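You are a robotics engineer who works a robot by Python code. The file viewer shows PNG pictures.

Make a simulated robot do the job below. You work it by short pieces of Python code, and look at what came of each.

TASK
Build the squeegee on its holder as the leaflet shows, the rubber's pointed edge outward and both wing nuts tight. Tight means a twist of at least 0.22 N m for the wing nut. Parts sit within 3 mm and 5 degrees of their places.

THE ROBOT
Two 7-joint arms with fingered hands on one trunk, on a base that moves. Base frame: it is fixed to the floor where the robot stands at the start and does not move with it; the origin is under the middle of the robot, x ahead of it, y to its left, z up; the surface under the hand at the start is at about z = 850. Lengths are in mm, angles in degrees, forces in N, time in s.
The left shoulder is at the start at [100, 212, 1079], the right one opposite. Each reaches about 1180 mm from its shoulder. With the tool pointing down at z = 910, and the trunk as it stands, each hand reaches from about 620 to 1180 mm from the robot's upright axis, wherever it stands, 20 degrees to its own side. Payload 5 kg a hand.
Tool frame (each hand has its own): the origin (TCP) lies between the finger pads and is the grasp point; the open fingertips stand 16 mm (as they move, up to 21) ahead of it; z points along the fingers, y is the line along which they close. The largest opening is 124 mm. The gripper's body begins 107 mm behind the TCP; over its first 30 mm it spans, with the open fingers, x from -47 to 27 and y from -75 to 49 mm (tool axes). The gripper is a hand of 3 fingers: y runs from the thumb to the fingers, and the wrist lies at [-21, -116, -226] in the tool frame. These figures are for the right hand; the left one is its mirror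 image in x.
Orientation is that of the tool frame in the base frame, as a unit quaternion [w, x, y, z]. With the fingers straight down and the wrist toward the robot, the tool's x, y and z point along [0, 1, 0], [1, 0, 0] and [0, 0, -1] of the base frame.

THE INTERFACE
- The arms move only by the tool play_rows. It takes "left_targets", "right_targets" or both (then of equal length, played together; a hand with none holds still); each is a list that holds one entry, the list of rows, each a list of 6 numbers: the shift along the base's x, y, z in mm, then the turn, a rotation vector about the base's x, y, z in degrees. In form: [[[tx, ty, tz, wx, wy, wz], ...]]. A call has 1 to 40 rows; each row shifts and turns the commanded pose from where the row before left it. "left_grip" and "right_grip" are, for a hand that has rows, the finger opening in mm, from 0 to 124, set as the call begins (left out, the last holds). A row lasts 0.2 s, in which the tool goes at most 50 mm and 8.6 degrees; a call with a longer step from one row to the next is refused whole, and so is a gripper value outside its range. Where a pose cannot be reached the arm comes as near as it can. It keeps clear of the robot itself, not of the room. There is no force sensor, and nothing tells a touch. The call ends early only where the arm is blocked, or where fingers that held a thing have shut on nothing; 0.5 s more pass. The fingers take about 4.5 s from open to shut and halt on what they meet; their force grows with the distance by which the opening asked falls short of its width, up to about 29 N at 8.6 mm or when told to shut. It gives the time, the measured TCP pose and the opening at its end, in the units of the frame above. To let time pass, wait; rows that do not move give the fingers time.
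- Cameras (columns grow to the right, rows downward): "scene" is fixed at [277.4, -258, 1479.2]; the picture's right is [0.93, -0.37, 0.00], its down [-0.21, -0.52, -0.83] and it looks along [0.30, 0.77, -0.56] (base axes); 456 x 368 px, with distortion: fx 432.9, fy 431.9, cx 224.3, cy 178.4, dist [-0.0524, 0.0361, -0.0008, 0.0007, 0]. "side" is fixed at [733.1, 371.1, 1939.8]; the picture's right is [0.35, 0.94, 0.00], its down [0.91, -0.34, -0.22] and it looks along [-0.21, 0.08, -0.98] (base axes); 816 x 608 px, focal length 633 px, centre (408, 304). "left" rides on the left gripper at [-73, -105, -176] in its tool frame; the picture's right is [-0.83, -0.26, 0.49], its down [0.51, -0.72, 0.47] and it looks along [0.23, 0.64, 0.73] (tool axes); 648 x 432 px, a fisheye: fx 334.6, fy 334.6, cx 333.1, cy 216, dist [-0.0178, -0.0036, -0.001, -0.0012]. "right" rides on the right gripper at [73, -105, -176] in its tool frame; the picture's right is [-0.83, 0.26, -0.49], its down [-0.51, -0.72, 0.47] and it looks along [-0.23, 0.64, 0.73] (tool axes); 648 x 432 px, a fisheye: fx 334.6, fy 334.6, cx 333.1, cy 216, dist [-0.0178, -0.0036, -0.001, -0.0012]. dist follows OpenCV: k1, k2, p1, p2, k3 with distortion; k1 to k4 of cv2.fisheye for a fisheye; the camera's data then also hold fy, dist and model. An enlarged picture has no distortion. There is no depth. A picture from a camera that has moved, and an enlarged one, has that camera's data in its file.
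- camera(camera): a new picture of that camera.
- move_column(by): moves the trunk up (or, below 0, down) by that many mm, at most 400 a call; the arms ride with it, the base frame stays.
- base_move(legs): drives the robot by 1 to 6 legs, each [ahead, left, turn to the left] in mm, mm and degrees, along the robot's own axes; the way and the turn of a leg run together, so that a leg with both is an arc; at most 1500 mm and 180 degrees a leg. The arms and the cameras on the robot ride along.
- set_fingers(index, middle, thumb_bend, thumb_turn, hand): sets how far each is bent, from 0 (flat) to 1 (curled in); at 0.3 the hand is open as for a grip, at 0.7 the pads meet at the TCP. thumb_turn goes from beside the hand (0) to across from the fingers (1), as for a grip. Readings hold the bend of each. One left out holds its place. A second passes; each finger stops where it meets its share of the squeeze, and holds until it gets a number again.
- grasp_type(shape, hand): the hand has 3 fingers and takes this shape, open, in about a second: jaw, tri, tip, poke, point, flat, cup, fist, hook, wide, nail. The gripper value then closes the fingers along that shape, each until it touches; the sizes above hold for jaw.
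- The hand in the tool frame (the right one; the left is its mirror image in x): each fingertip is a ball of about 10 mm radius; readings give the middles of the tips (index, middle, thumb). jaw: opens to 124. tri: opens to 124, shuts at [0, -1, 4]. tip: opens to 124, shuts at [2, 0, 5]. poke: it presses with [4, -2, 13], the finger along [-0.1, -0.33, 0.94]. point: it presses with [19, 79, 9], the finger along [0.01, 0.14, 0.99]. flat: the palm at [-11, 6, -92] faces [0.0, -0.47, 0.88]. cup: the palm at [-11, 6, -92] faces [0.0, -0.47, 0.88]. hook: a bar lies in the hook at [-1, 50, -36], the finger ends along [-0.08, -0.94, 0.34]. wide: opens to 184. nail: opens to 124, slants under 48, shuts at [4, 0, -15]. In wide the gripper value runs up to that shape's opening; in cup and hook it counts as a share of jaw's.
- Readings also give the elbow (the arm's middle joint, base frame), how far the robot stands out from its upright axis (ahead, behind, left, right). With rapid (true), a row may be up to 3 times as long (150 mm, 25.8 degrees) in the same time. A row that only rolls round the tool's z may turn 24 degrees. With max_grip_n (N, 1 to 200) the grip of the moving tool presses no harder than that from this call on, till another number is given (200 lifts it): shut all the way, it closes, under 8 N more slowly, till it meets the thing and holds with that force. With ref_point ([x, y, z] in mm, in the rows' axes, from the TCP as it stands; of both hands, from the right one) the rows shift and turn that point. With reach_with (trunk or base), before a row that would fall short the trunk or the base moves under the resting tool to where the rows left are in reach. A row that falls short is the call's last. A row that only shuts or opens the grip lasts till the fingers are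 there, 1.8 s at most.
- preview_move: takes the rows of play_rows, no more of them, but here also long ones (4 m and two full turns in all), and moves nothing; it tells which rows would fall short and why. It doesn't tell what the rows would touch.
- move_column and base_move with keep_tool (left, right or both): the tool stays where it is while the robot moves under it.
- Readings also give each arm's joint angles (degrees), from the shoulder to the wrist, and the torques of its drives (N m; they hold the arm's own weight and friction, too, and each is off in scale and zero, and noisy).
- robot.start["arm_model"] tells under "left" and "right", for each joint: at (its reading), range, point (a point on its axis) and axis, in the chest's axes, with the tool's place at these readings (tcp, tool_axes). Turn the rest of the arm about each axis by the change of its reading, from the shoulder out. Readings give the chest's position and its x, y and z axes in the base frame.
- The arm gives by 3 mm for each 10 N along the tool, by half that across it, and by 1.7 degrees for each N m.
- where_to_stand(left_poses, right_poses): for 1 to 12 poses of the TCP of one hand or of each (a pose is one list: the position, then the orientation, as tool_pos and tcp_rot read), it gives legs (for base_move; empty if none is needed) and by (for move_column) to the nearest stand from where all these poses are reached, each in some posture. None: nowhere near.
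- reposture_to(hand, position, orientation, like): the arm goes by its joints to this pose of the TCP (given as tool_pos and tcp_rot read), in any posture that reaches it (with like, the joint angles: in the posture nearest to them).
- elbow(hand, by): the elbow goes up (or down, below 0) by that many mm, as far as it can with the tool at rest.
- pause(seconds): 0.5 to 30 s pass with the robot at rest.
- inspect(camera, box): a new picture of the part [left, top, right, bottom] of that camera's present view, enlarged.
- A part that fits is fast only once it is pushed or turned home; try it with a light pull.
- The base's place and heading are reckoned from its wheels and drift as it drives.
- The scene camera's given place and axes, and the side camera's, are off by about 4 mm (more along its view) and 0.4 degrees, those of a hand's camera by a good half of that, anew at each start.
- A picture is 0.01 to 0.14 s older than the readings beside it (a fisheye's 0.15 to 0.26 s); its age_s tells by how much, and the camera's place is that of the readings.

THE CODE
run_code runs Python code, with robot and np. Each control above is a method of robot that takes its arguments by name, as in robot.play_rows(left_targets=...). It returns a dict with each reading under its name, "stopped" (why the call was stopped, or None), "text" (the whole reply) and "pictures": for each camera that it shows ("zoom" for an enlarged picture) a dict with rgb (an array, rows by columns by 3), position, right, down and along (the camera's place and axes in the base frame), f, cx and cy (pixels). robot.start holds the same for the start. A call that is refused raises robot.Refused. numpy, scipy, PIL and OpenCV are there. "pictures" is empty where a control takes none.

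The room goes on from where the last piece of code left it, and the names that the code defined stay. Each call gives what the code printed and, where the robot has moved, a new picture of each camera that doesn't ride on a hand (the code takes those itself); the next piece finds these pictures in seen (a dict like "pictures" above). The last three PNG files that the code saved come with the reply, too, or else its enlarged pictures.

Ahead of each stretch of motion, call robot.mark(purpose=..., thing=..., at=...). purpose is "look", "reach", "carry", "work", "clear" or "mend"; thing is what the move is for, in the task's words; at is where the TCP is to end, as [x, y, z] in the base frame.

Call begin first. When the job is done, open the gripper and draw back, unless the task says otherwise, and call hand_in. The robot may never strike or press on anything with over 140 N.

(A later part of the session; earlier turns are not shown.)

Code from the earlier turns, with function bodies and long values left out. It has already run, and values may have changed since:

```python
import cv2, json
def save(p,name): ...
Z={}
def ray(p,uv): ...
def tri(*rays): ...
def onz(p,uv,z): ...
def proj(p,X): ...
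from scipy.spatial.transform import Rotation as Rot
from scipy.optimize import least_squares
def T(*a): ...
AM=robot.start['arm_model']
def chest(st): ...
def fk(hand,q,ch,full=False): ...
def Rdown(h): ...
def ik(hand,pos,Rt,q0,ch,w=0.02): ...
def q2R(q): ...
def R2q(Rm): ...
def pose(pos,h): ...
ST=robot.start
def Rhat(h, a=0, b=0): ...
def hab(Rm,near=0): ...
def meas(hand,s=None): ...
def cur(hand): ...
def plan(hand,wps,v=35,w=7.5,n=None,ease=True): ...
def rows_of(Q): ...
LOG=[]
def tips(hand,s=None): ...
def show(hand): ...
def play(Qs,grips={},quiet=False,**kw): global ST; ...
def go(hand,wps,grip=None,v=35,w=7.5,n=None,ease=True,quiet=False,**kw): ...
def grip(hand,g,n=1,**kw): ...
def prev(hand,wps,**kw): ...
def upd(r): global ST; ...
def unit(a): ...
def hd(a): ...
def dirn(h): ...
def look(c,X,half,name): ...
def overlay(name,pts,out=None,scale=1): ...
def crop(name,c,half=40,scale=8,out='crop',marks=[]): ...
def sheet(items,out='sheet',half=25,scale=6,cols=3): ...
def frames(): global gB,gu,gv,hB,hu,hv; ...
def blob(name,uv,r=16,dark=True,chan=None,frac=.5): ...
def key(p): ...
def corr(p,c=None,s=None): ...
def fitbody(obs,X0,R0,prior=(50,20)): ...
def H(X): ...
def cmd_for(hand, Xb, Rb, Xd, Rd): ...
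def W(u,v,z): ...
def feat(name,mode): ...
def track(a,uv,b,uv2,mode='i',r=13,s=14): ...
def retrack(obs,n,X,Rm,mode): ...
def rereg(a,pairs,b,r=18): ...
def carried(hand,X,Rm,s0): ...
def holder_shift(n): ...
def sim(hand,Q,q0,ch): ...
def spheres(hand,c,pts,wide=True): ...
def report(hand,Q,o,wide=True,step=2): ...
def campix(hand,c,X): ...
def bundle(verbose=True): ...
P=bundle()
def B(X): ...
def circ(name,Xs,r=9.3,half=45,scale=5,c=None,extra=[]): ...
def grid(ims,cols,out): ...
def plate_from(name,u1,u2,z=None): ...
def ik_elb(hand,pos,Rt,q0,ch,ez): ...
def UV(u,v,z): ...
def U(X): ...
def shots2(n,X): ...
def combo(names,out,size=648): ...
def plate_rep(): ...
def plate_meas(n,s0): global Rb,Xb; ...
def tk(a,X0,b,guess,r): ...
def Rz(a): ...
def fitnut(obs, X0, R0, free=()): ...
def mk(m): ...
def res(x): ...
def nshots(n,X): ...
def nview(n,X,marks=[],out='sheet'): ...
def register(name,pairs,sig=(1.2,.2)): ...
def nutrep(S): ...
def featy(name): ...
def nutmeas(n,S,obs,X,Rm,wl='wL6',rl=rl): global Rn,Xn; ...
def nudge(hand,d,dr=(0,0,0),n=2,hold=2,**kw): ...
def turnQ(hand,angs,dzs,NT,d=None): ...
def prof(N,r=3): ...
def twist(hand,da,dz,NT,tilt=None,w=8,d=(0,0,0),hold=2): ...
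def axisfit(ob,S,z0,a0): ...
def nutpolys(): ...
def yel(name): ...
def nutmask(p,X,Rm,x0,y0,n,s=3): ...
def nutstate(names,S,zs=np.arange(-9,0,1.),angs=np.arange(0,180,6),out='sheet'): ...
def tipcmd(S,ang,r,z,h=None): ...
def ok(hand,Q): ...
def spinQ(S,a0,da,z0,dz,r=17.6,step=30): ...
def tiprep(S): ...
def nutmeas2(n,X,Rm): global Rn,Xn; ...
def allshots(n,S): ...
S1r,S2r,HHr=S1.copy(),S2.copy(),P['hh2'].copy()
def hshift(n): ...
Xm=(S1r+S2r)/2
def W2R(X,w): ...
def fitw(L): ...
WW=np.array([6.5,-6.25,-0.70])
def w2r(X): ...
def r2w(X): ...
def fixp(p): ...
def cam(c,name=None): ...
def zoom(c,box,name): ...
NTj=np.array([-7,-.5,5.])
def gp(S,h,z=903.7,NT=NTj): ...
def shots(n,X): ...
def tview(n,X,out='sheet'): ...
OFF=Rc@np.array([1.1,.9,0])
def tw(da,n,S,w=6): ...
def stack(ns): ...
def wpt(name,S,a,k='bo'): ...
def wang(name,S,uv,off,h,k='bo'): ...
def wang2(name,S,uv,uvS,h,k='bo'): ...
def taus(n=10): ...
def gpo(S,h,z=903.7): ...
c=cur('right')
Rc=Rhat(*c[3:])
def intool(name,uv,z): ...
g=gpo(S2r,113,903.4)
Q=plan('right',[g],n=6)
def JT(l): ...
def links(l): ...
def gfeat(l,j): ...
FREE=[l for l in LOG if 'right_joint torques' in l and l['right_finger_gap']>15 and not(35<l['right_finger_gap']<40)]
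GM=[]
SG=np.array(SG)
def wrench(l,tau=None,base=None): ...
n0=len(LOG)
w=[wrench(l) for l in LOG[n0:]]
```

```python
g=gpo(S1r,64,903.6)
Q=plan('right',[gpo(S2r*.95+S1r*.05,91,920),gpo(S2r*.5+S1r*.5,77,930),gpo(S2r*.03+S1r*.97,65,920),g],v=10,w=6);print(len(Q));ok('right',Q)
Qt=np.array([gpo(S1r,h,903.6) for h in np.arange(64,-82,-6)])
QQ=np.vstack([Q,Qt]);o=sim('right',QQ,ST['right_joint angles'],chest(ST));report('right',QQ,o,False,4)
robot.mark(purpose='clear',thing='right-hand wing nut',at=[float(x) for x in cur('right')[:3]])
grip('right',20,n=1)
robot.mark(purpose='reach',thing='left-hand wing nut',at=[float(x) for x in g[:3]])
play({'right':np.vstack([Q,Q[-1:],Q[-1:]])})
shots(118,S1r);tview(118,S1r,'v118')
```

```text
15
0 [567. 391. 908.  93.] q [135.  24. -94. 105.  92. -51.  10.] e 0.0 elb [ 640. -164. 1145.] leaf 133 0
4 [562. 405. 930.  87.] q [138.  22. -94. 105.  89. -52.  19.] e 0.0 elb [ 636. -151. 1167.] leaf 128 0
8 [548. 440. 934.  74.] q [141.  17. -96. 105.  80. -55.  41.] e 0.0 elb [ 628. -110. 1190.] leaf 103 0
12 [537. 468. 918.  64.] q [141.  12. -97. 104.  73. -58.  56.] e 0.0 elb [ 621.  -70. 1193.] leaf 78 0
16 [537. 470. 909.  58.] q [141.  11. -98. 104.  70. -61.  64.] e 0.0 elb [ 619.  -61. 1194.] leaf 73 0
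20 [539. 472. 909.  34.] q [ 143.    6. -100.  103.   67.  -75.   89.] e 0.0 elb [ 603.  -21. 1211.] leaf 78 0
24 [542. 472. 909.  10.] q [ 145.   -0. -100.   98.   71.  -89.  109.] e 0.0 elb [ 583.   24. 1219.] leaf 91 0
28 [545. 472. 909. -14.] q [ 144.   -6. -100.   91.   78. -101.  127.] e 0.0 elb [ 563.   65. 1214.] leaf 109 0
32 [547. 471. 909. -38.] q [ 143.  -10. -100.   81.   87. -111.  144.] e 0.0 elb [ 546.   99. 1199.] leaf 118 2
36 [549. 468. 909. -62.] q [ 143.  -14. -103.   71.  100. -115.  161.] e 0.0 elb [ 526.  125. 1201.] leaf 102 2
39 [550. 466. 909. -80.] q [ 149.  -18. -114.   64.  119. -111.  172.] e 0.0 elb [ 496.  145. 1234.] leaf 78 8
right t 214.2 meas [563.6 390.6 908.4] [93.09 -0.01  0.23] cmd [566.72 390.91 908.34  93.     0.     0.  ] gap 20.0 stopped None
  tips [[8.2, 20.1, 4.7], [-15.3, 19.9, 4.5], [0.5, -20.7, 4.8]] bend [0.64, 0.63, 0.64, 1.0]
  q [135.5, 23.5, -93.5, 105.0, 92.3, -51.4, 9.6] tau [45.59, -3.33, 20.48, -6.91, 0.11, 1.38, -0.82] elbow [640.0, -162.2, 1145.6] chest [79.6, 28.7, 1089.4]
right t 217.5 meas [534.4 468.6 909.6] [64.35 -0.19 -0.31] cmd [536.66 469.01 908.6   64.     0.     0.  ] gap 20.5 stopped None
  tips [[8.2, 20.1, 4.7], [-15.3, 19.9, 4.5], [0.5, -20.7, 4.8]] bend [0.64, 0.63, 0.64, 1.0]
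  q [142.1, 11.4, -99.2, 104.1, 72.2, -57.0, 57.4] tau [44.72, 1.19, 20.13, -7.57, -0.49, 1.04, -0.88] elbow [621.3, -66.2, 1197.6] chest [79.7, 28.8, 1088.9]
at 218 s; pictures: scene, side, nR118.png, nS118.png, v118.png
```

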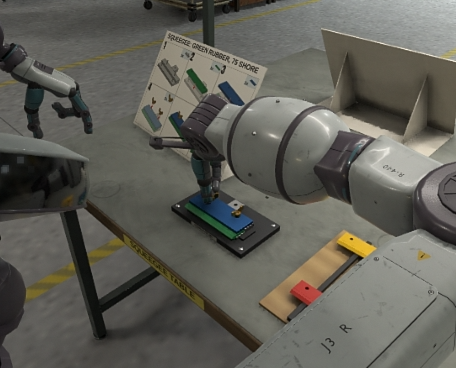

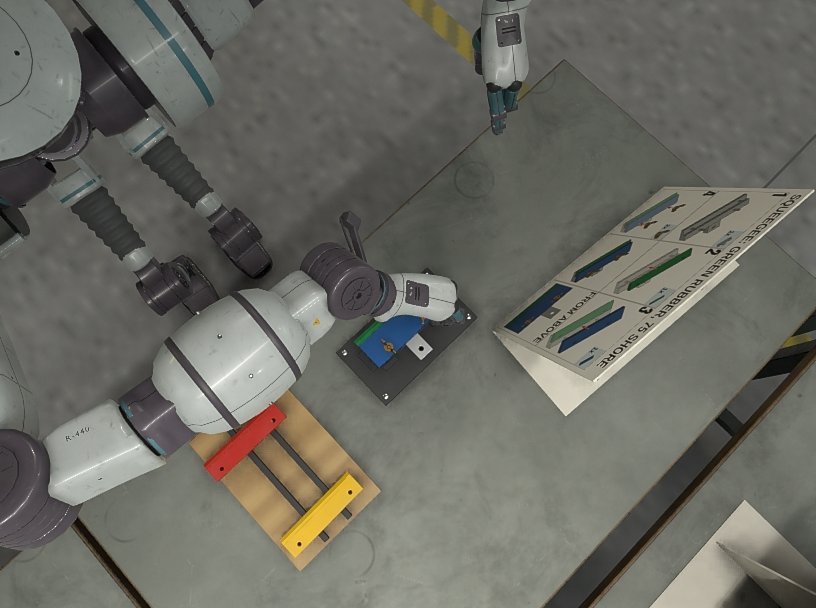

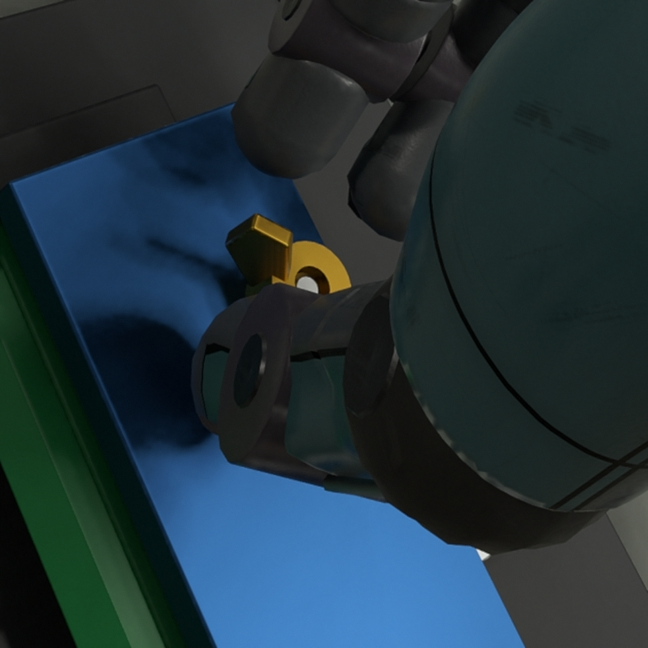

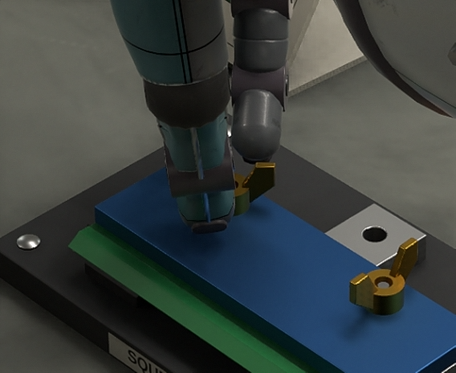

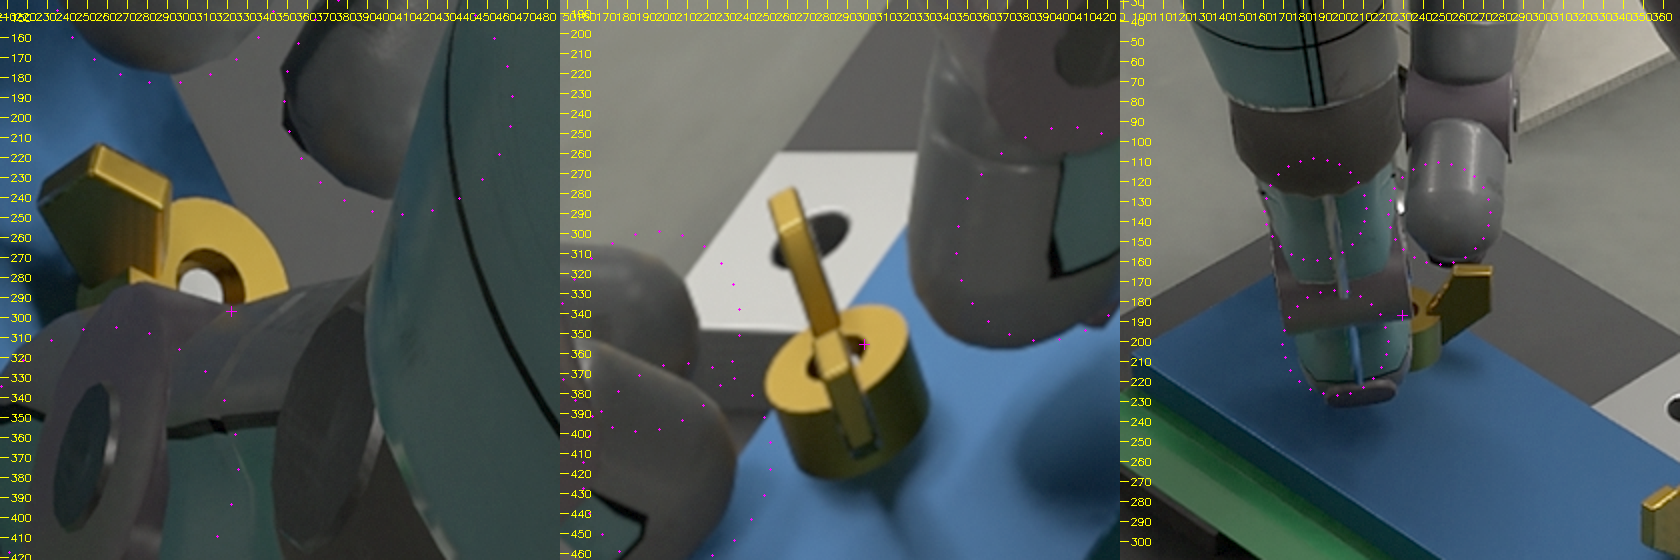

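```python
print(intool('nR118',(306,287),S1r[2]))
robot.mark(purpose='work',thing='left-hand wing nut',at=[float(x) for x in g[:3]])
grip('right',0,n=1);wrench(ST)
def lead():t=ST['right_fingertips'];return t[1][1]-t[0][1]
for i,da in enumerate((-30,-30,-25)):
    Q=twist('right',da,da/360.,NTj,w=6,hold=0);ok('right',Q);r=play({'right':Q});w=wrench(ST);print('lead',lead())
    if r['stopped'] or lead()>3.2:break
shots(119,S1r);tview(119,S1r,'v119')
```

```text
[-6.09 -1.35 12.76]
right t 218.8 meas [534.4 468.2 909.3] [64.35 -0.19 -0.31] cmd [536.66 469.01 908.6   64.     0.     0.  ] gap 0.2 stopped None
  tips [[7.6, 8.3, 4.0], [-14.8, 9.7, 5.0], [-0.3, -10.2, 2.8]] bend [0.7, 0.7, 0.7, 1.0]
  q [142.1, 11.4, -99.2, 104.2, 72.2, -57.0, 57.4] tau [44.77, 0.2, 20.64, -8.35, -0.94, 1.22, -0.8] elbow [621.3, -66.2, 1197.6] chest [79.8, 29.2, 1088.0]
218.8 F [-0.1  1.2 -2.1] Tz 0.04 +-0.11 dtau [ 0.86 -0.37  1.86 -0.98 -0.36  0.18  0.03] tipsx [7.6, -14.8, -0.3]
right t 220.7 meas [536.6 471.2 909. ] [34.31 -0.2   0.11] cmd [539.23 471.58 908.52  34.     0.     0.  ] gap 0.1 stopped None
  tips [[7.6, 8.3, 4.0], [-16.1, 9.1, 4.3], [-0.4, -8.2, 3.5]] bend [0.7, 0.7, 0.71, 1.0]
  q [144.7, 5.3, -100.7, 103.5, 67.6, -74.1, 89.8] tau [44.56, 0.9, 19.08, -8.86, -1.63, 0.76, -0.72] elbow [599.5, -20.5, 1222.4] chest [79.6, 29.0, 1087.9]
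220.7 F [ 1.7  1.6 -2.1] Tz 0.02 +-0.11 dtau [ 2.53 -1.23  0.81 -1.1  -0.56  0.41  0.12] tipsx [7.6, -16.1, -0.4]
lead 0.7999999999999989
right t 222.9 meas [540.7 471.9 909.1] [4.13 0.16 0.01] cmd [542.74 472.51 908.43   4.     0.     0.  ] gap 0.1 stopped None
  tips [[8.7, 7.9, 3.7], [-15.4, 8.9, 4.4], [-0.4, -8.2, 3.5]] bend [0.7, 0.7, 0.71, 1.0]
  q [144.5, -1.8, -100.1, 97.0, 72.6, -92.1, 114.1] tau [43.84, 3.15, 18.25, -9.09, -1.37, -0.11, -0.75] elbow [579.4, 35.3, 1221.0] chest [80.5, 27.6, 1089.6]
222.9 F [ 0.8 -0.2 -2.6] Tz 0.06 +-0.11 dtau [ 2.19  0.02  0.92 -1.15 -0.21  0.11  0.09] tipsx [8.7, -15.4, -0.4]
lead 1.0
right t 224.9 meas [542.9 471.3 910.3] [-20.62  -0.03  -0.16] cmd [545.71 471.85 908.36 -21.     0.     0.  ] gap 0.1 stopped None
  tips [[10.1, 7.9, 4.5], [-15.6, 7.5, 4.2], [-0.4, -8.2, 3.5]] bend [0.71, 0.7, 0.71, 1.0]
  q [140.2, -6.8, -96.7, 88.4, 76.6, -107.9, 131.1] tau [46.12, 3.72, 18.29, -8.95, -1.63, -0.45, -0.52] elbow [570.3, 76.1, 1186.5] chest [80.3, 27.6, 1089.7]
224.9 F [ 2.3  0.6 -3.4] Tz 0.24 +-0.11 dtau [ 3.1   1.44  1.09 -1.79 -0.65  0.09  0.32] tipsx [10.1, -15.6, -0.4]
lead -0.40000000000000036
at 225 s; pictures: scene, side, nR119.png, nS119.png, v119.png
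```

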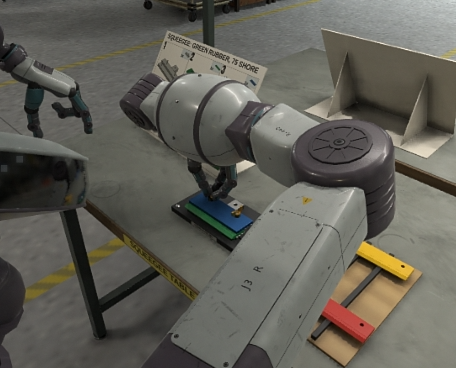

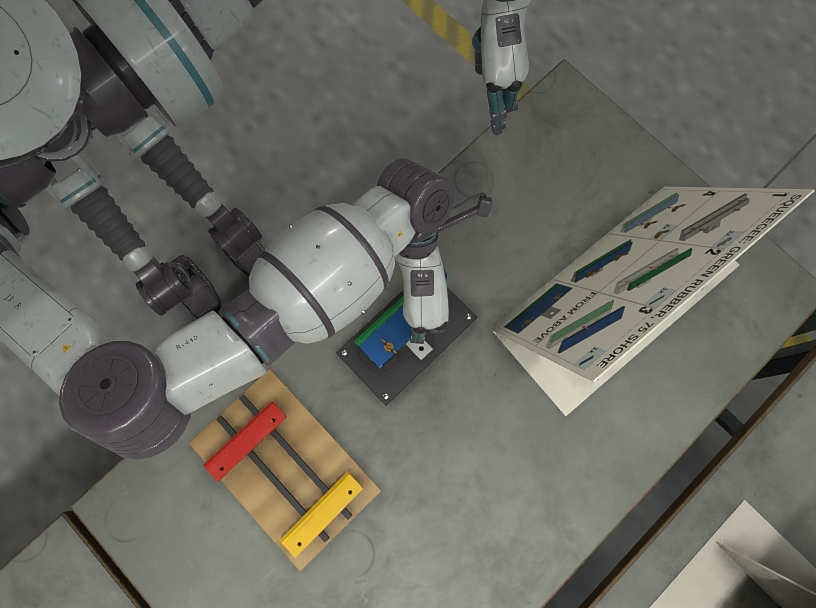

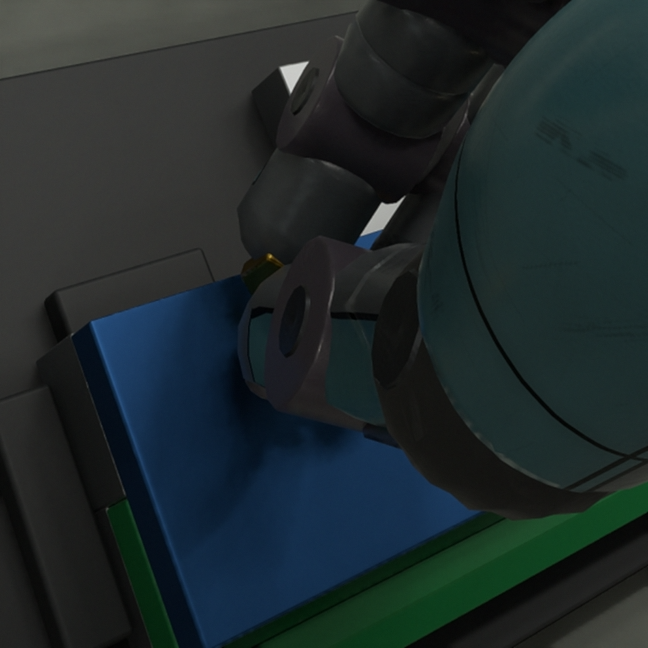

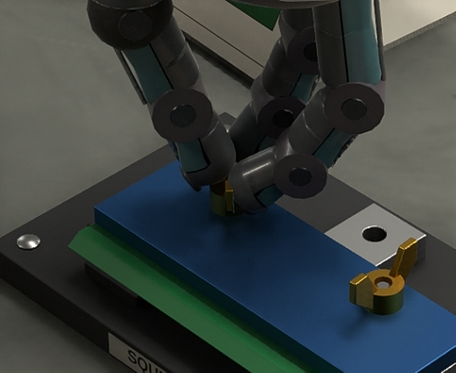

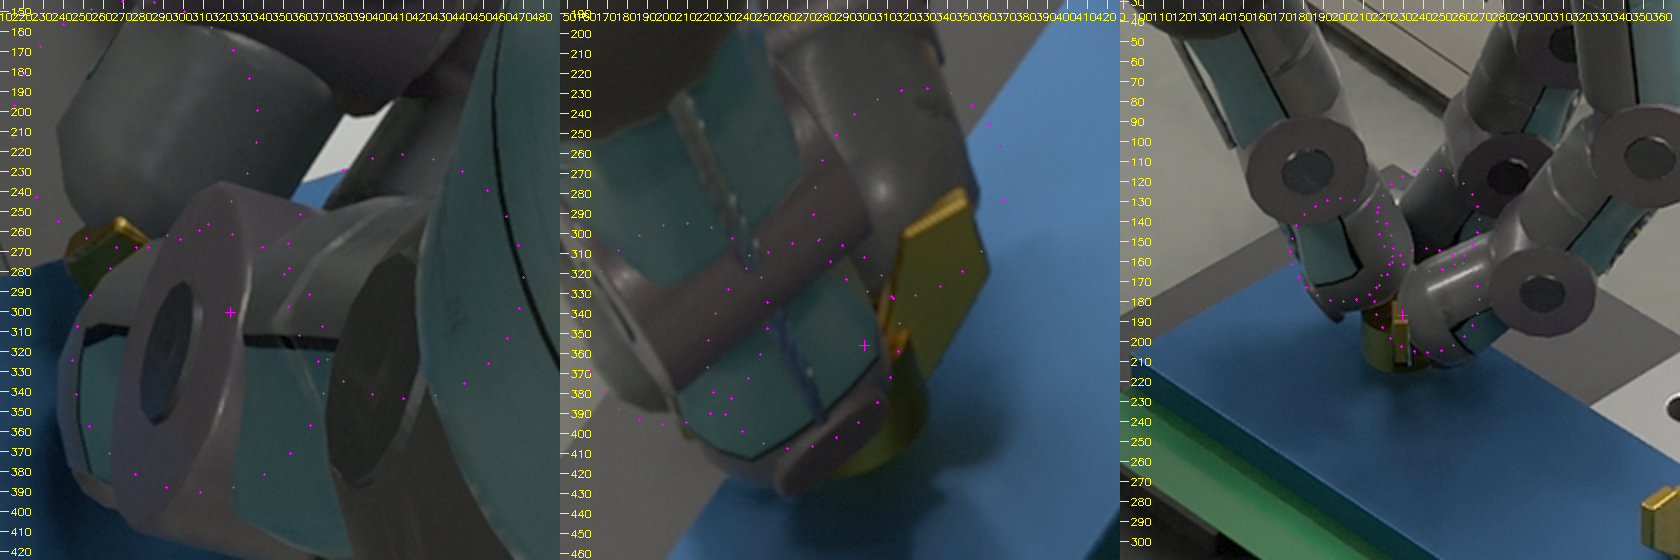

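```python
for i,da in enumerate((-25,-22)):
    Q=twist('right',da,da/360.,NTj,w=6,hold=0);ok('right',Q);r=play({'right':Q});w=wrench(ST);print('lead',lead())
    if r['stopped'] or lead()>5:break
n0=len(LOG);taus(3);print(np.mean([wrench(l) for l in LOG[n0-1:]],0))
shots(120,S1r);tview(120,S1r,'v120')
```

```text
right t 226.8 meas [545.7 469.  909.6] [-45.59   0.13  -0.32] cmd [548.12 470.   908.29 -46.     0.     0.  ] gap 0.4 stopped None
  tips [[5.9, 7.6, 3.1], [-15.2, 10.1, 4.2], [-1.8, -9.1, 3.0]] bend [0.71, 0.7, 0.71, 1.0]
  q [140.4, -11.4, -97.8, 77.9, 88.0, -115.4, 149.6] tau [47.57, 6.17, 15.58, -8.69, -1.53, -1.69, -0.4] elbow [546.3, 107.2, 1181.5] chest [80.3, 27.7, 1089.0]
226.8 F [ 1.6  3.2 -3.6] Tz 0.34 +-0.12 dtau [ 3.17  3.37 -0.39 -1.27 -0.87 -0.84  0.43] tipsx [5.9, -15.2, -1.8]
lead 2.5
right t 228.4 meas [546.5 468.3 910.2] [-67.51   0.     0.  ] cmd [549.41 467.65 908.23 -68.     0.     0.  ] gap 0.6 stopped None
  tips [[6.5, 5.9, 2.0], [-14.0, 11.0, 4.5], [-1.3, -10.0, 3.3]] bend [0.71, 0.69, 0.7, 1.0]
  q [143.6, -15.2, -103.9, 68.8, 103.8, -115.5, 165.7] tau [43.69, 6.9, 12.52, -10.06, -0.38, -1.91, -0.45] elbow [522.4, 130.9, 1202.6] chest [80.5, 29.5, 1089.0]
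228.4 F [0.1 4.9 2.9] Tz 0.48 +-0.12 dtau [-2.26  2.52 -2.27 -1.25 -0.03 -0.88  0.38] tipsx [6.5, -14.0, -1.3]
lead 5.1
mean [44.64  7.15 13.36 -9.28 -0.49 -1.88 -0.52] sd [0.97 0.61 0.46 0.35 0.2  0.05 0.04]
228.4 F [0.1 4.9 2.9] Tz 0.48 +-0.12 dtau [-2.26  2.52 -2.27 -1.25 -0.03 -0.88  0.38] tipsx [6.5, -14.0, -1.3]
228.9 F [1.2 4.7 1.1] Tz 0.28 +-0.12 dtau [-1.06  3.35 -1.52 -0.89 -0.42 -0.92  0.31] tipsx [6.5, -14.0, -1.3]
229.4 F [-0.   5.   3.3] Tz 0.32 +-0.12 dtau [-2.62  3.   -1.97 -0.49 -0.01 -0.82  0.25] tipsx [6.5, -14.0, -1.3]
229.9 F [-0.5  3.1  0.1] Tz 0.42 +-0.12 dtau [-0.29  1.93 -0.83 -0.04  0.02 -0.8   0.36] tipsx [7.9, -15.9, -1.3]
[ 0.21  4.46  1.85  0.01 -0.02  0.38]
at 230 s; pictures: scene, side, nR120.png, nS120.png, v120.png
```

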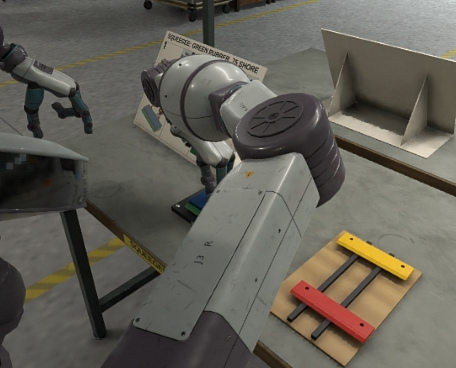

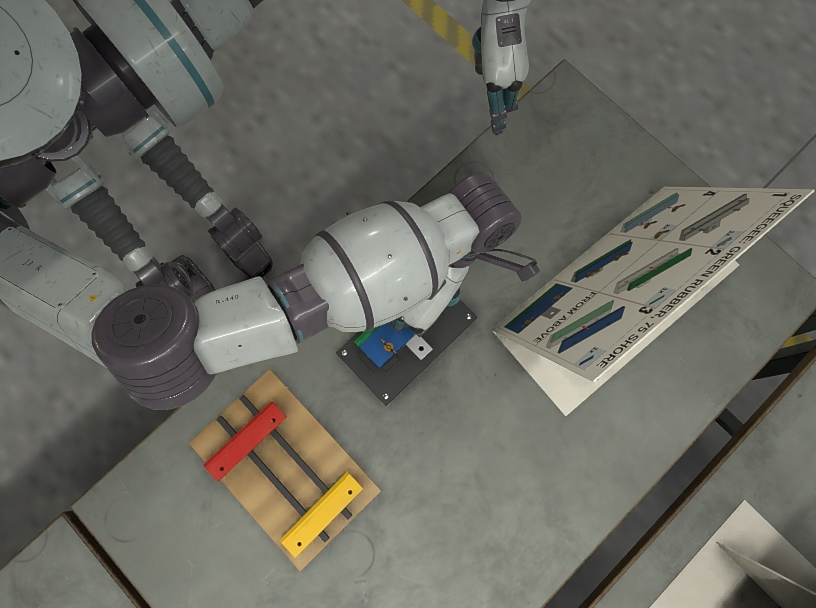

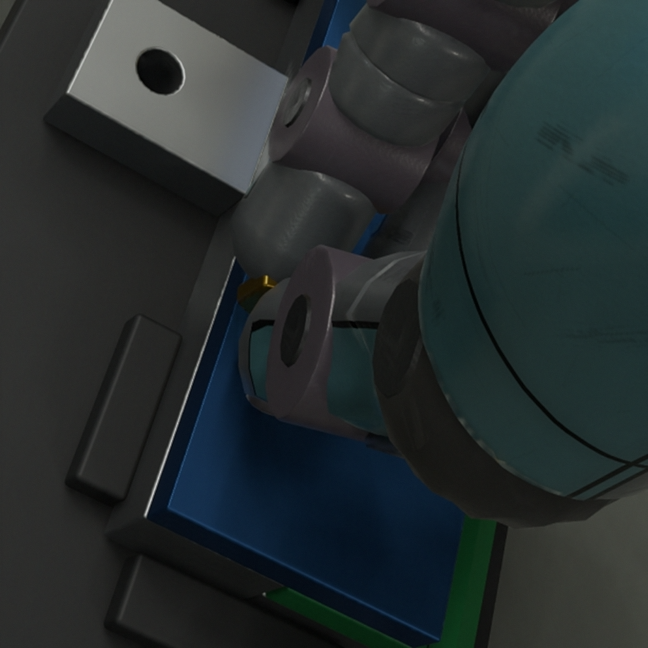

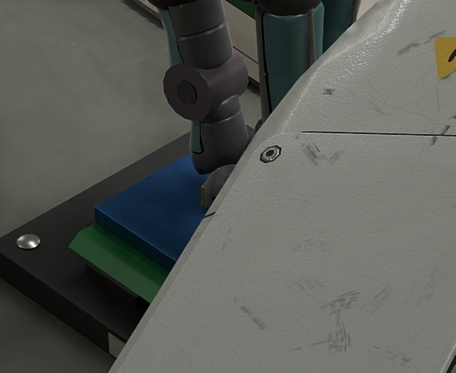

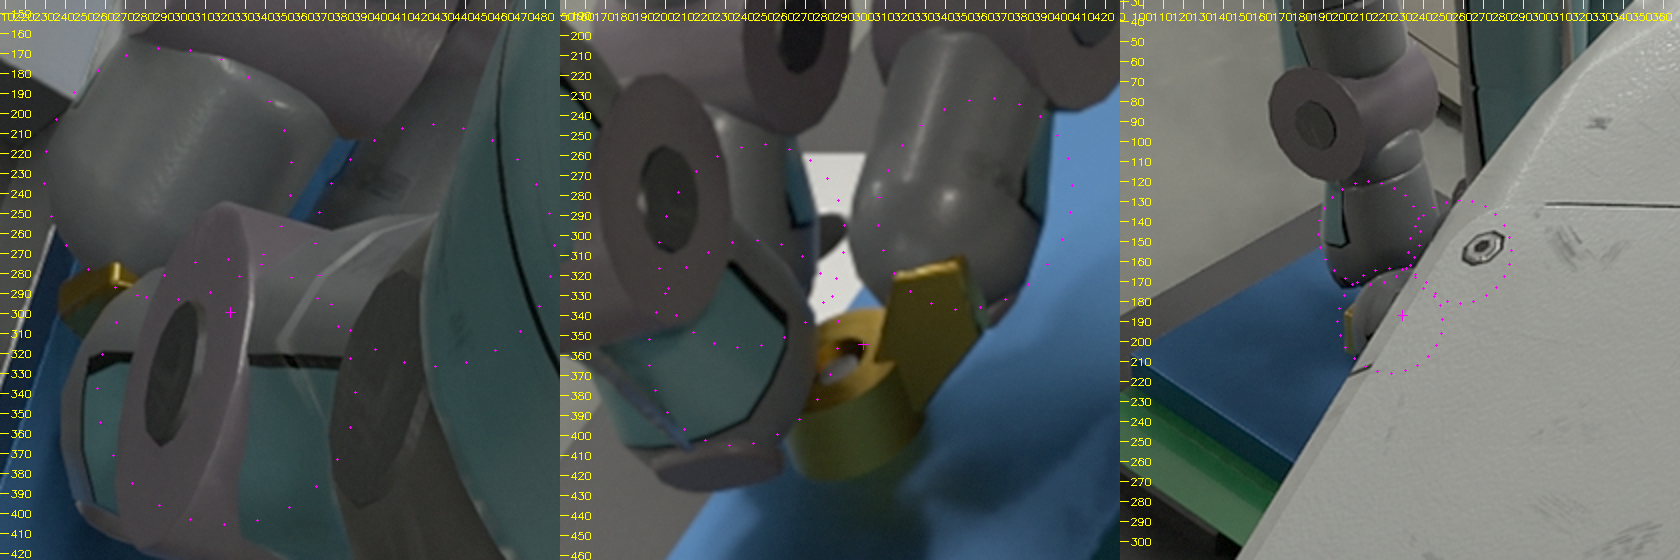

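```python
Q=twist('right',-11,0,NTj,w=3,hold=0);ok('right',Q);r=play({'right':Q});print('lead',lead())
n0=len(LOG);taus(4);print(np.mean([wrench(l) for l in LOG[n0-1:]],0));LT=LOG[n0-1:]
shots(121,S1r);tview(121,S1r,'v121');cam('right','R2')
grid([crop('nL%d'%n,(310,350),80,3,None) for n in(120,121)],2,'sheet')
```

```text
right t 231.5 meas [546.6 467.6 909.6] [-78.18   0.13  -0.1 ] cmd [549.7  466.34 908.23 -79.     0.     0.  ] gap 0.0 stopped None
  tips [[8.4, 5.8, 2.7], [-15.9, 11.2, 4.7], [-1.3, -10.0, 3.3]] bend [0.71, 0.69, 0.7, 1.0]
  q [147.3, -17.5, -110.7, 64.7, 115.5, -112.4, 172.0] tau [43.46, 9.49, 10.78, -11.98, -0.46, -2.15, -0.58] elbow [502.1, 139.8, 1223.2] chest [78.9, 29.2, 1091.5]
lead 5.3999999999999995
mean [ 44.95   9.89  11.35 -11.86  -0.85  -1.86  -0.36] sd [0.9  1.55 0.25 1.24 0.48 0.21 0.14]
231.5 F [1.5 6.4 3.3] Tz 0.29 +-0.11 dtau [-3.    3.67 -2.82 -1.62 -0.25 -1.07  0.25] tipsx [8.4, -15.9, -1.3]
232.0 F [1.2 4.6 0.8] Tz 0.46 +-0.11 dtau [-0.71  3.8  -1.84 -0.76 -0.16 -0.91  0.4 ] tipsx [6.9, -15.9, -1.3]
232.5 F [0.6 5.6 2.7] Tz 0.25 +-0.11 dtau [-2.28  1.76 -2.14  0.11 -0.22 -1.04  0.29] tipsx [6.9, -15.9, -1.3]
233.0 F [4.2 4.6 2.6] Tz 0.64 +-0.11 dtau [-2.46  4.82 -2.5  -3.05 -0.84 -0.7   0.65] tipsx [8.9, -13.0, 0.5]
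233.5 F [5.9 3.7 1.2] Tz 0.37 +-0.11 dtau [-0.48  5.97 -2.37 -2.28 -1.34 -0.49  0.54] tipsx [8.9, -13.0, 0.5]
[ 2.68  4.97  2.12  0.02 -0.05  0.4 ]
at 234 s; pictures: scene, side, v121.png, R2.png, sheet.png
```

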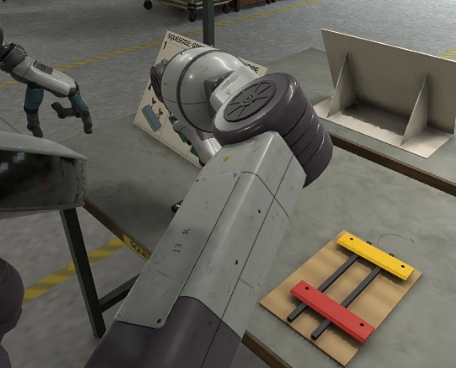

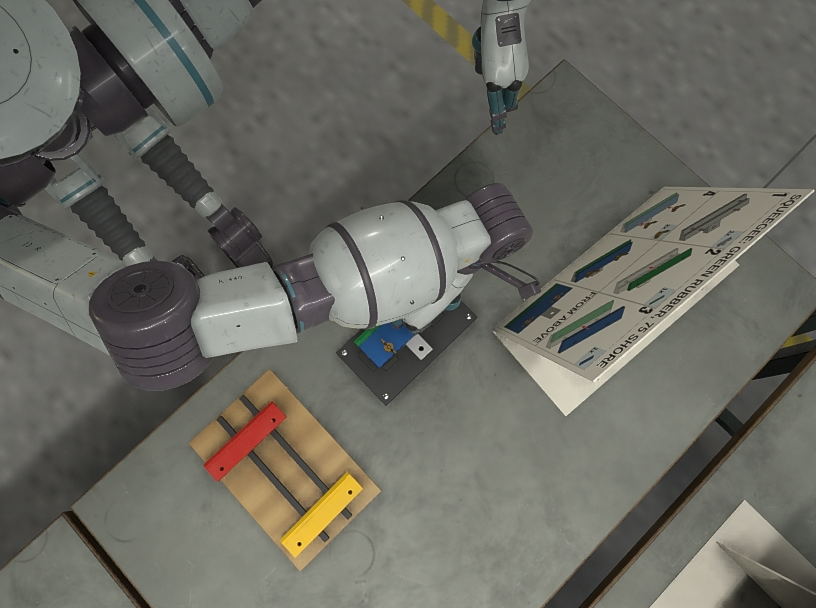

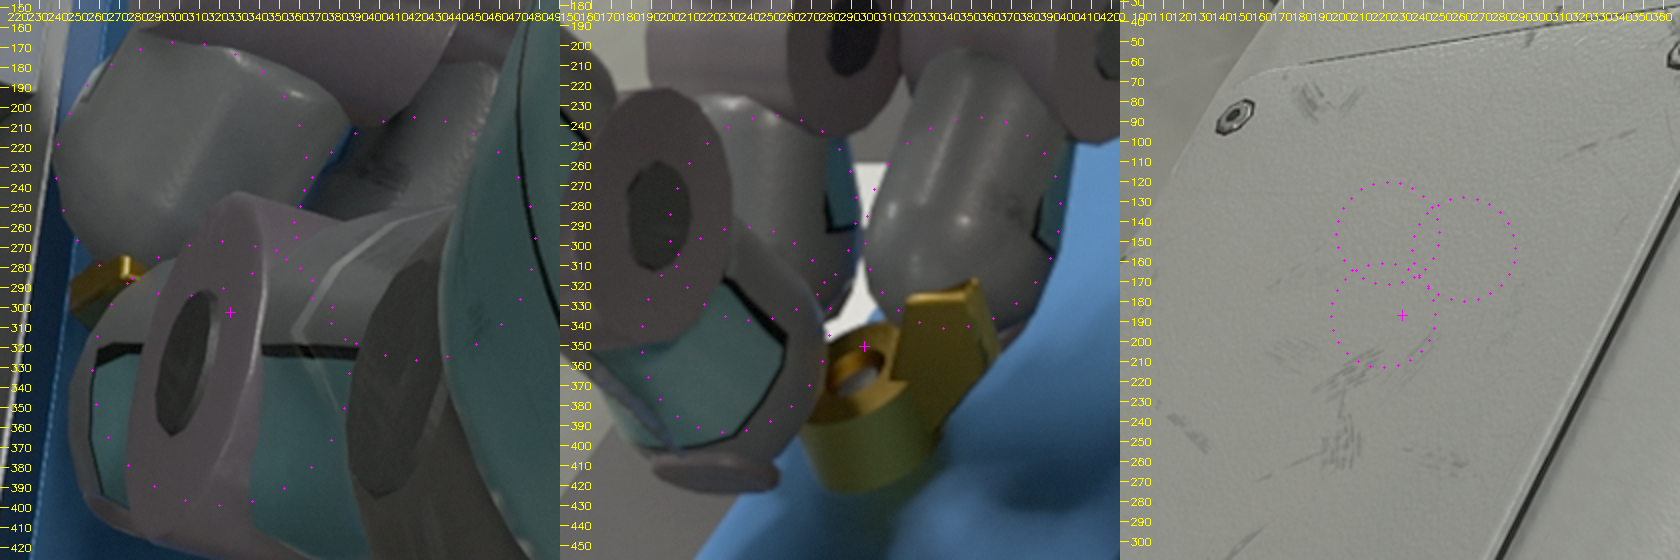

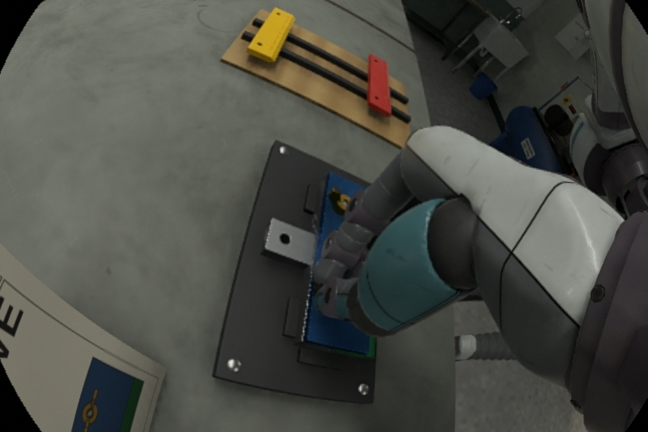

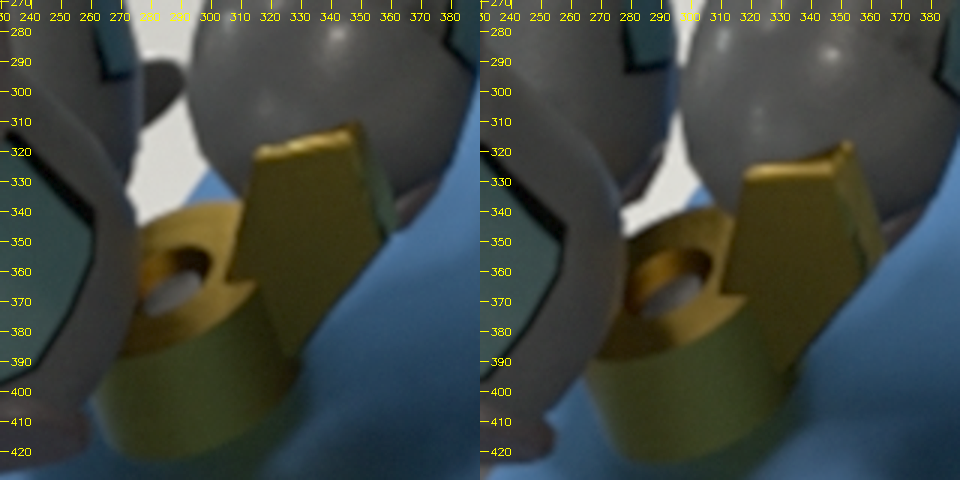

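```python
wang2('nL120',S1r,(347,312),(288,367),-68);wang2('nL121',S1r,(350.5,321),(293,367.5),-79)
robot.mark(purpose='clear',thing='left-hand wing nut',at=[float(x) for x in cur('right')[:3]])
grip('right',22,n=1)
n0=len(LOG);tb=taus(3);base=np.mean([l['right_joint torques'] for l in LOG[n0-1:]],0);cam('right','R3')
print(np.mean([wrench(l,None,base) for l in LT],0))
# spring-back of the hand from the hand camera's far background
A=cv2.cvtColor(np.asarray(Z['R2']['rgb']).astype(np.uint8),cv2.COLOR_RGB2GRAY);B=cv2.cvtColor(np.asarray(Z['R3']['rgb']).astype(np.uint8),cv2.COLOR_RGB2GRAY)
m=np.zeros_like(A);m[5:120,190:560]=255;m[120:425,5:300]=255
p0=cv2.goodFeaturesToTrack(A,150,.02,6,mask=m);p1,st_,er=cv2.calcOpticalFlowPyrLK(A,B,p0,None,winSize=(15,15))
p0=p0[st_[:,0]==1,0];p1=p1[st_[:,0]==1,0];pc=corr(Z['R2'])
X=[]
for u in p0:
    o,d=ray(pc,u);X.append(onz(pc,u,855) if u[0]<415 else (onz(pc,u,200) if d[2]<-.25 else o+d*4000))
X=np.array(X)
def res(s):
    q=dict(pc);Rw=Rot.from_rotvec(np.radians(s[3:])).as_matrix();q['position']=pc['position']+s[:3]
    for a in('right','down','along'):q[a]=Rw@pc[a]
    return (proj(q,X)-p1).ravel()
s=least_squares(res,np.zeros(6),loss='soft_l1',f_scale=.2);print('camera shift, turn',s.x,len(p0),np.median(np.abs(s.fun)),'-> Tz',-s.x[5]/1.7)
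shots(122,S1r);tview(122,S1r,'v122')
```

```text
nL120 wing 34.5 err 0.9 lead 11.8
nL121 wing 27.5 err 2.4 lead 15.8
right t 234.9 meas [549.3 467.  909.6] [-78.86   0.24  -0.09] cmd [549.7  466.34 908.23 -79.     0.     0.  ] gap 21.7 stopped None
  tips [[9.0, 20.6, 4.7], [-15.6, 20.2, 4.3], [0.0, -22.5, 4.5]] bend [0.64, 0.63, 0.63, 1.0]
  q [147.2, -17.5, -110.7, 64.4, 115.8, -112.5, 172.4] tau [44.79, 6.04, 13.41, -11.15, -0.17, -1.18, -0.91] elbow [502.8, 139.4, 1224.5] chest [79.0, 28.9, 1091.4]
mean [ 45.25   7.02  12.93 -10.44  -0.31  -1.13  -0.86] sd [0.36 0.35 0.58 0.25 0.19 0.07 0.02]
231.5 F [1.  5.2 1.7] Tz 0.33 +-0.11 dtau [-1.67  2.71 -2.27 -1.36 -0.18 -1.    0.3 ] tipsx [8.4, -15.9, -1.3]
232.0 F [ 0.7  3.4 -0.7] Tz 0.49 +-0.11 dtau [ 0.62  2.82 -1.33 -0.5  -0.1  -0.84  0.44] tipsx [6.9, -15.9, -1.3]
232.5 F [0.1 4.4 1.1] Tz 0.29 +-0.11 dtau [-0.95  0.78 -1.63  0.37 -0.16 -0.98  0.34] tipsx [6.9, -15.9, -1.3]
233.0 F [3.7 3.5 1.1] Tz 0.68 +-0.11 dtau [-1.2   3.86 -1.98 -2.79 -0.77 -0.64  0.7 ] tipsx [8.9, -13.0, 0.5]
233.5 F [ 5.4  2.5 -0.3] Tz 0.41 +-0.11 dtau [ 0.8   4.99 -1.88 -2.03 -1.27 -0.43  0.58] tipsx [8.9, -13.0, 0.5]
[ 2.19  3.8   0.58  0.   -0.02  0.44]
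camera shift, turn [ 3.7  -1.51  0.43  0.07 -0.12 -0.57] 82 0.1684223635994755 -> Tz 0.3334825025153453
at 236 s; pictures: scene, side, nR122.png, nS122.png, v122.png
```

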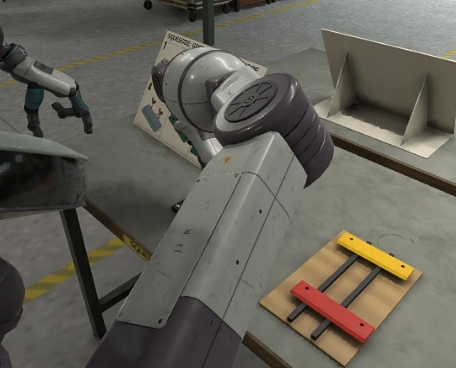

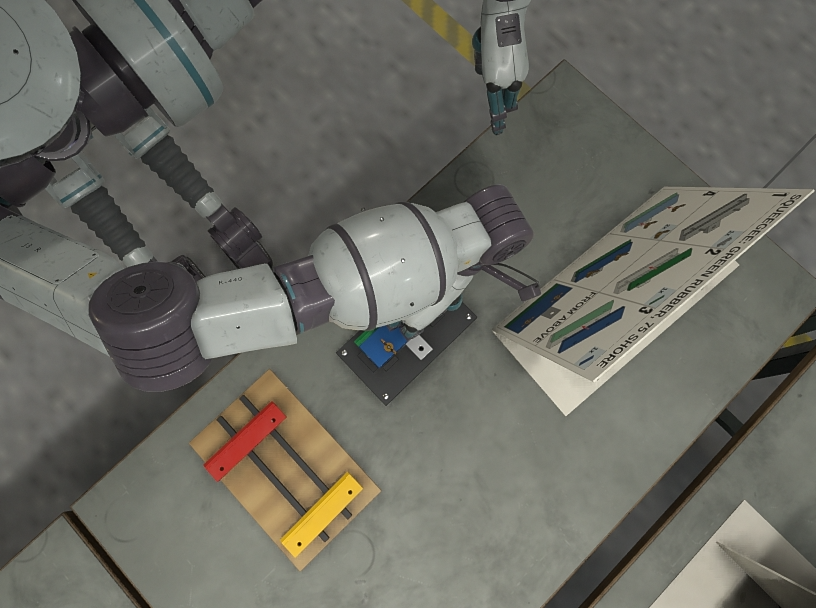

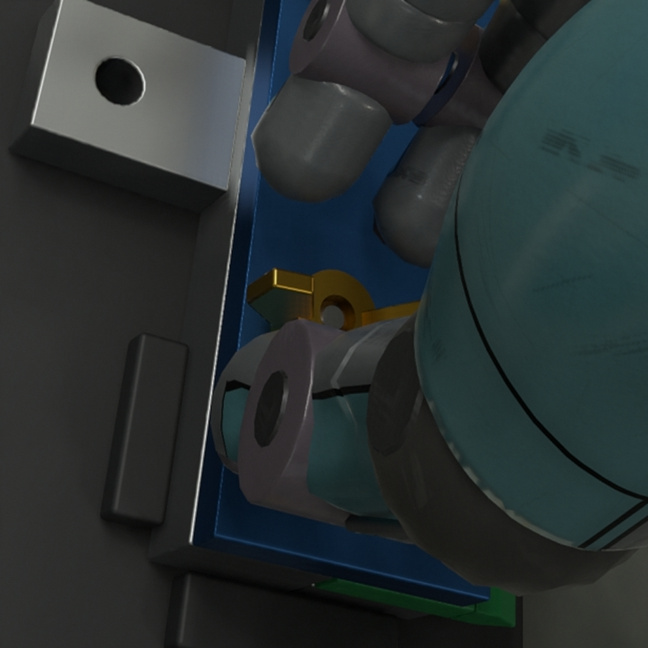

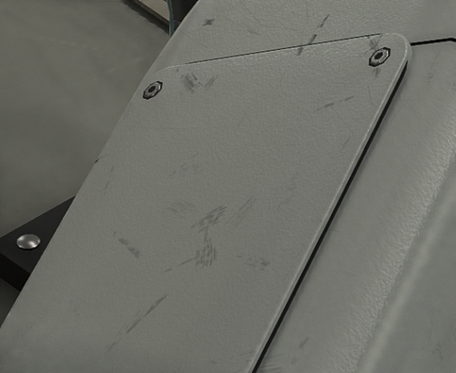

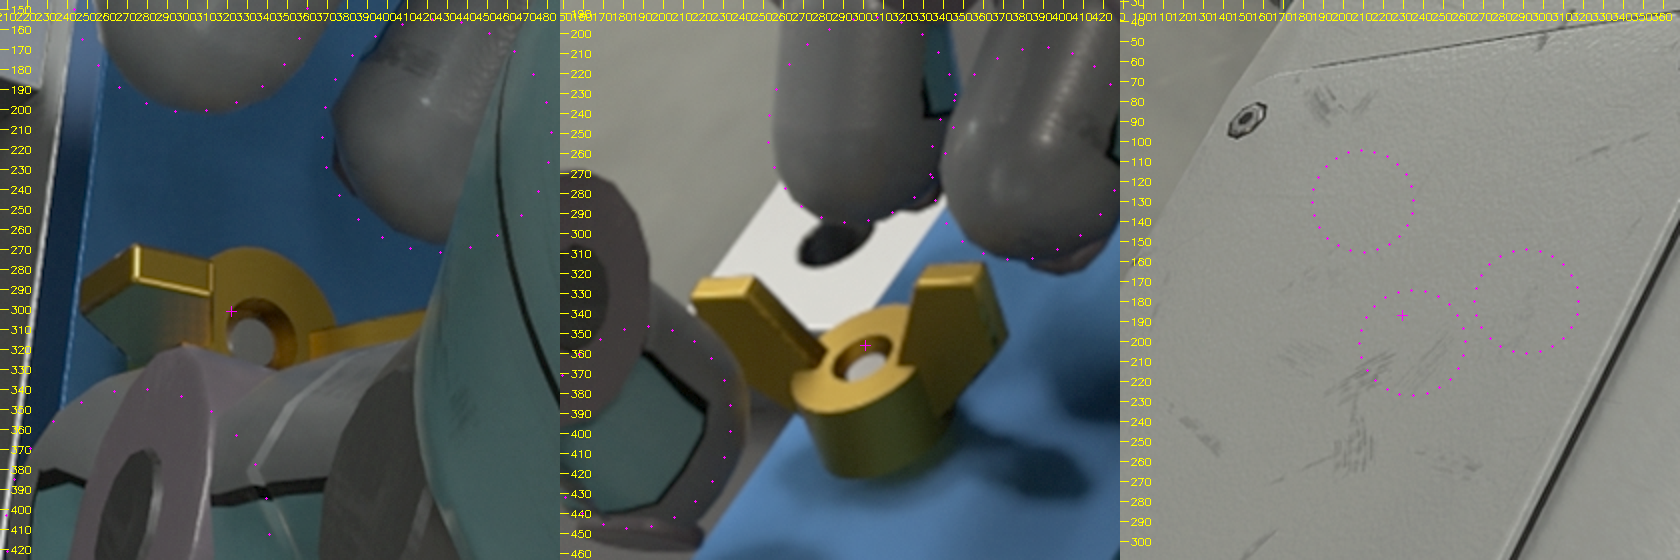

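```python
c=cur('right');end=np.array([590,290,1020,-15,0,0.])
Q=plan('right',[c+[0,-2,28,3,0,0],[562,410,985,-55],end],v=25,w=7);ok('right',Q)
o=sim('right',Q,ST['right_joint angles'],chest(ST));report('right',Q,o,False,2)
robot.mark(purpose='clear',thing='left-hand wing nut',at=[float(x) for x in end[:3]])
play({'right':np.vstack([Q,Q[-1:]])},{'right':90})
look('side',Xm,80,'eT');look('scene',Xm,56,'eS');look('left',Xm,70,'eL')
```

```text
0 [550. 466. 908. -79.] q [ 148.  -18. -112.   64.  117. -112.  172.] e 0.0 elb [ 501.  143. 1229.] leaf 79 8
2 [550. 465. 933. -77.] q [ 150.  -17. -111.   65.  116. -113.  170.] e 0.0 elb [ 499.  138. 1244.] leaf 96 8
4 [556. 435. 971. -64.] q [ 154.  -12. -109.   75.  112. -111.  160.] e 0.0 elb [ 512.   96. 1284.] leaf 138 8
6 [565. 396. 992. -50.] q [ 157.   -5. -107.   86.  106. -107.  151.] e 0.0 elb [ 529.   42. 1314.] leaf 181 8
8 [ 575.  355. 1008.  -36.] q [ 160.    3. -106.   97.   99. -103.  141.] e 0.0 elb [ 545.  -19. 1334.] leaf 228 8
10 [ 585.  312. 1019.  -22.] q [ 161.   11. -105.  106.   93.  -98.  130.] e 0.0 elb [ 558.  -87. 1343.] leaf 278 8
12 [ 590.  290. 1020.  -15.] q [ 162.   15. -105.  111.   90.  -95.  124.] e 0.0 elb [ 564. -123. 1342.] leaf 304 8
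right t 239.5 meas [ 588.4  289.8 1021.1] [-14.79   0.07  -0.09] cmd [ 590.  290. 1020.  -15.    0.    0.] gap 92.5 stopped None
  tips [[9.1, 54.0, 5.3], [-16.1, 55.5, 4.6], [-0.3, -56.2, 4.4]] bend [0.41, 0.41, 0.4, 0.99]
  q [157.3, 16.4, -100.3, 111.0, 87.0, -100.3, 123.7] tau [40.51, 1.12, 15.31, -10.89, -1.06, -0.38, -0.78] elbow [581.9, -126.8, 1311.2] chest [79.2, 28.2, 1090.2]
at 239 s; pictures: scene, side, eT.png, eS.png, eL.png
```

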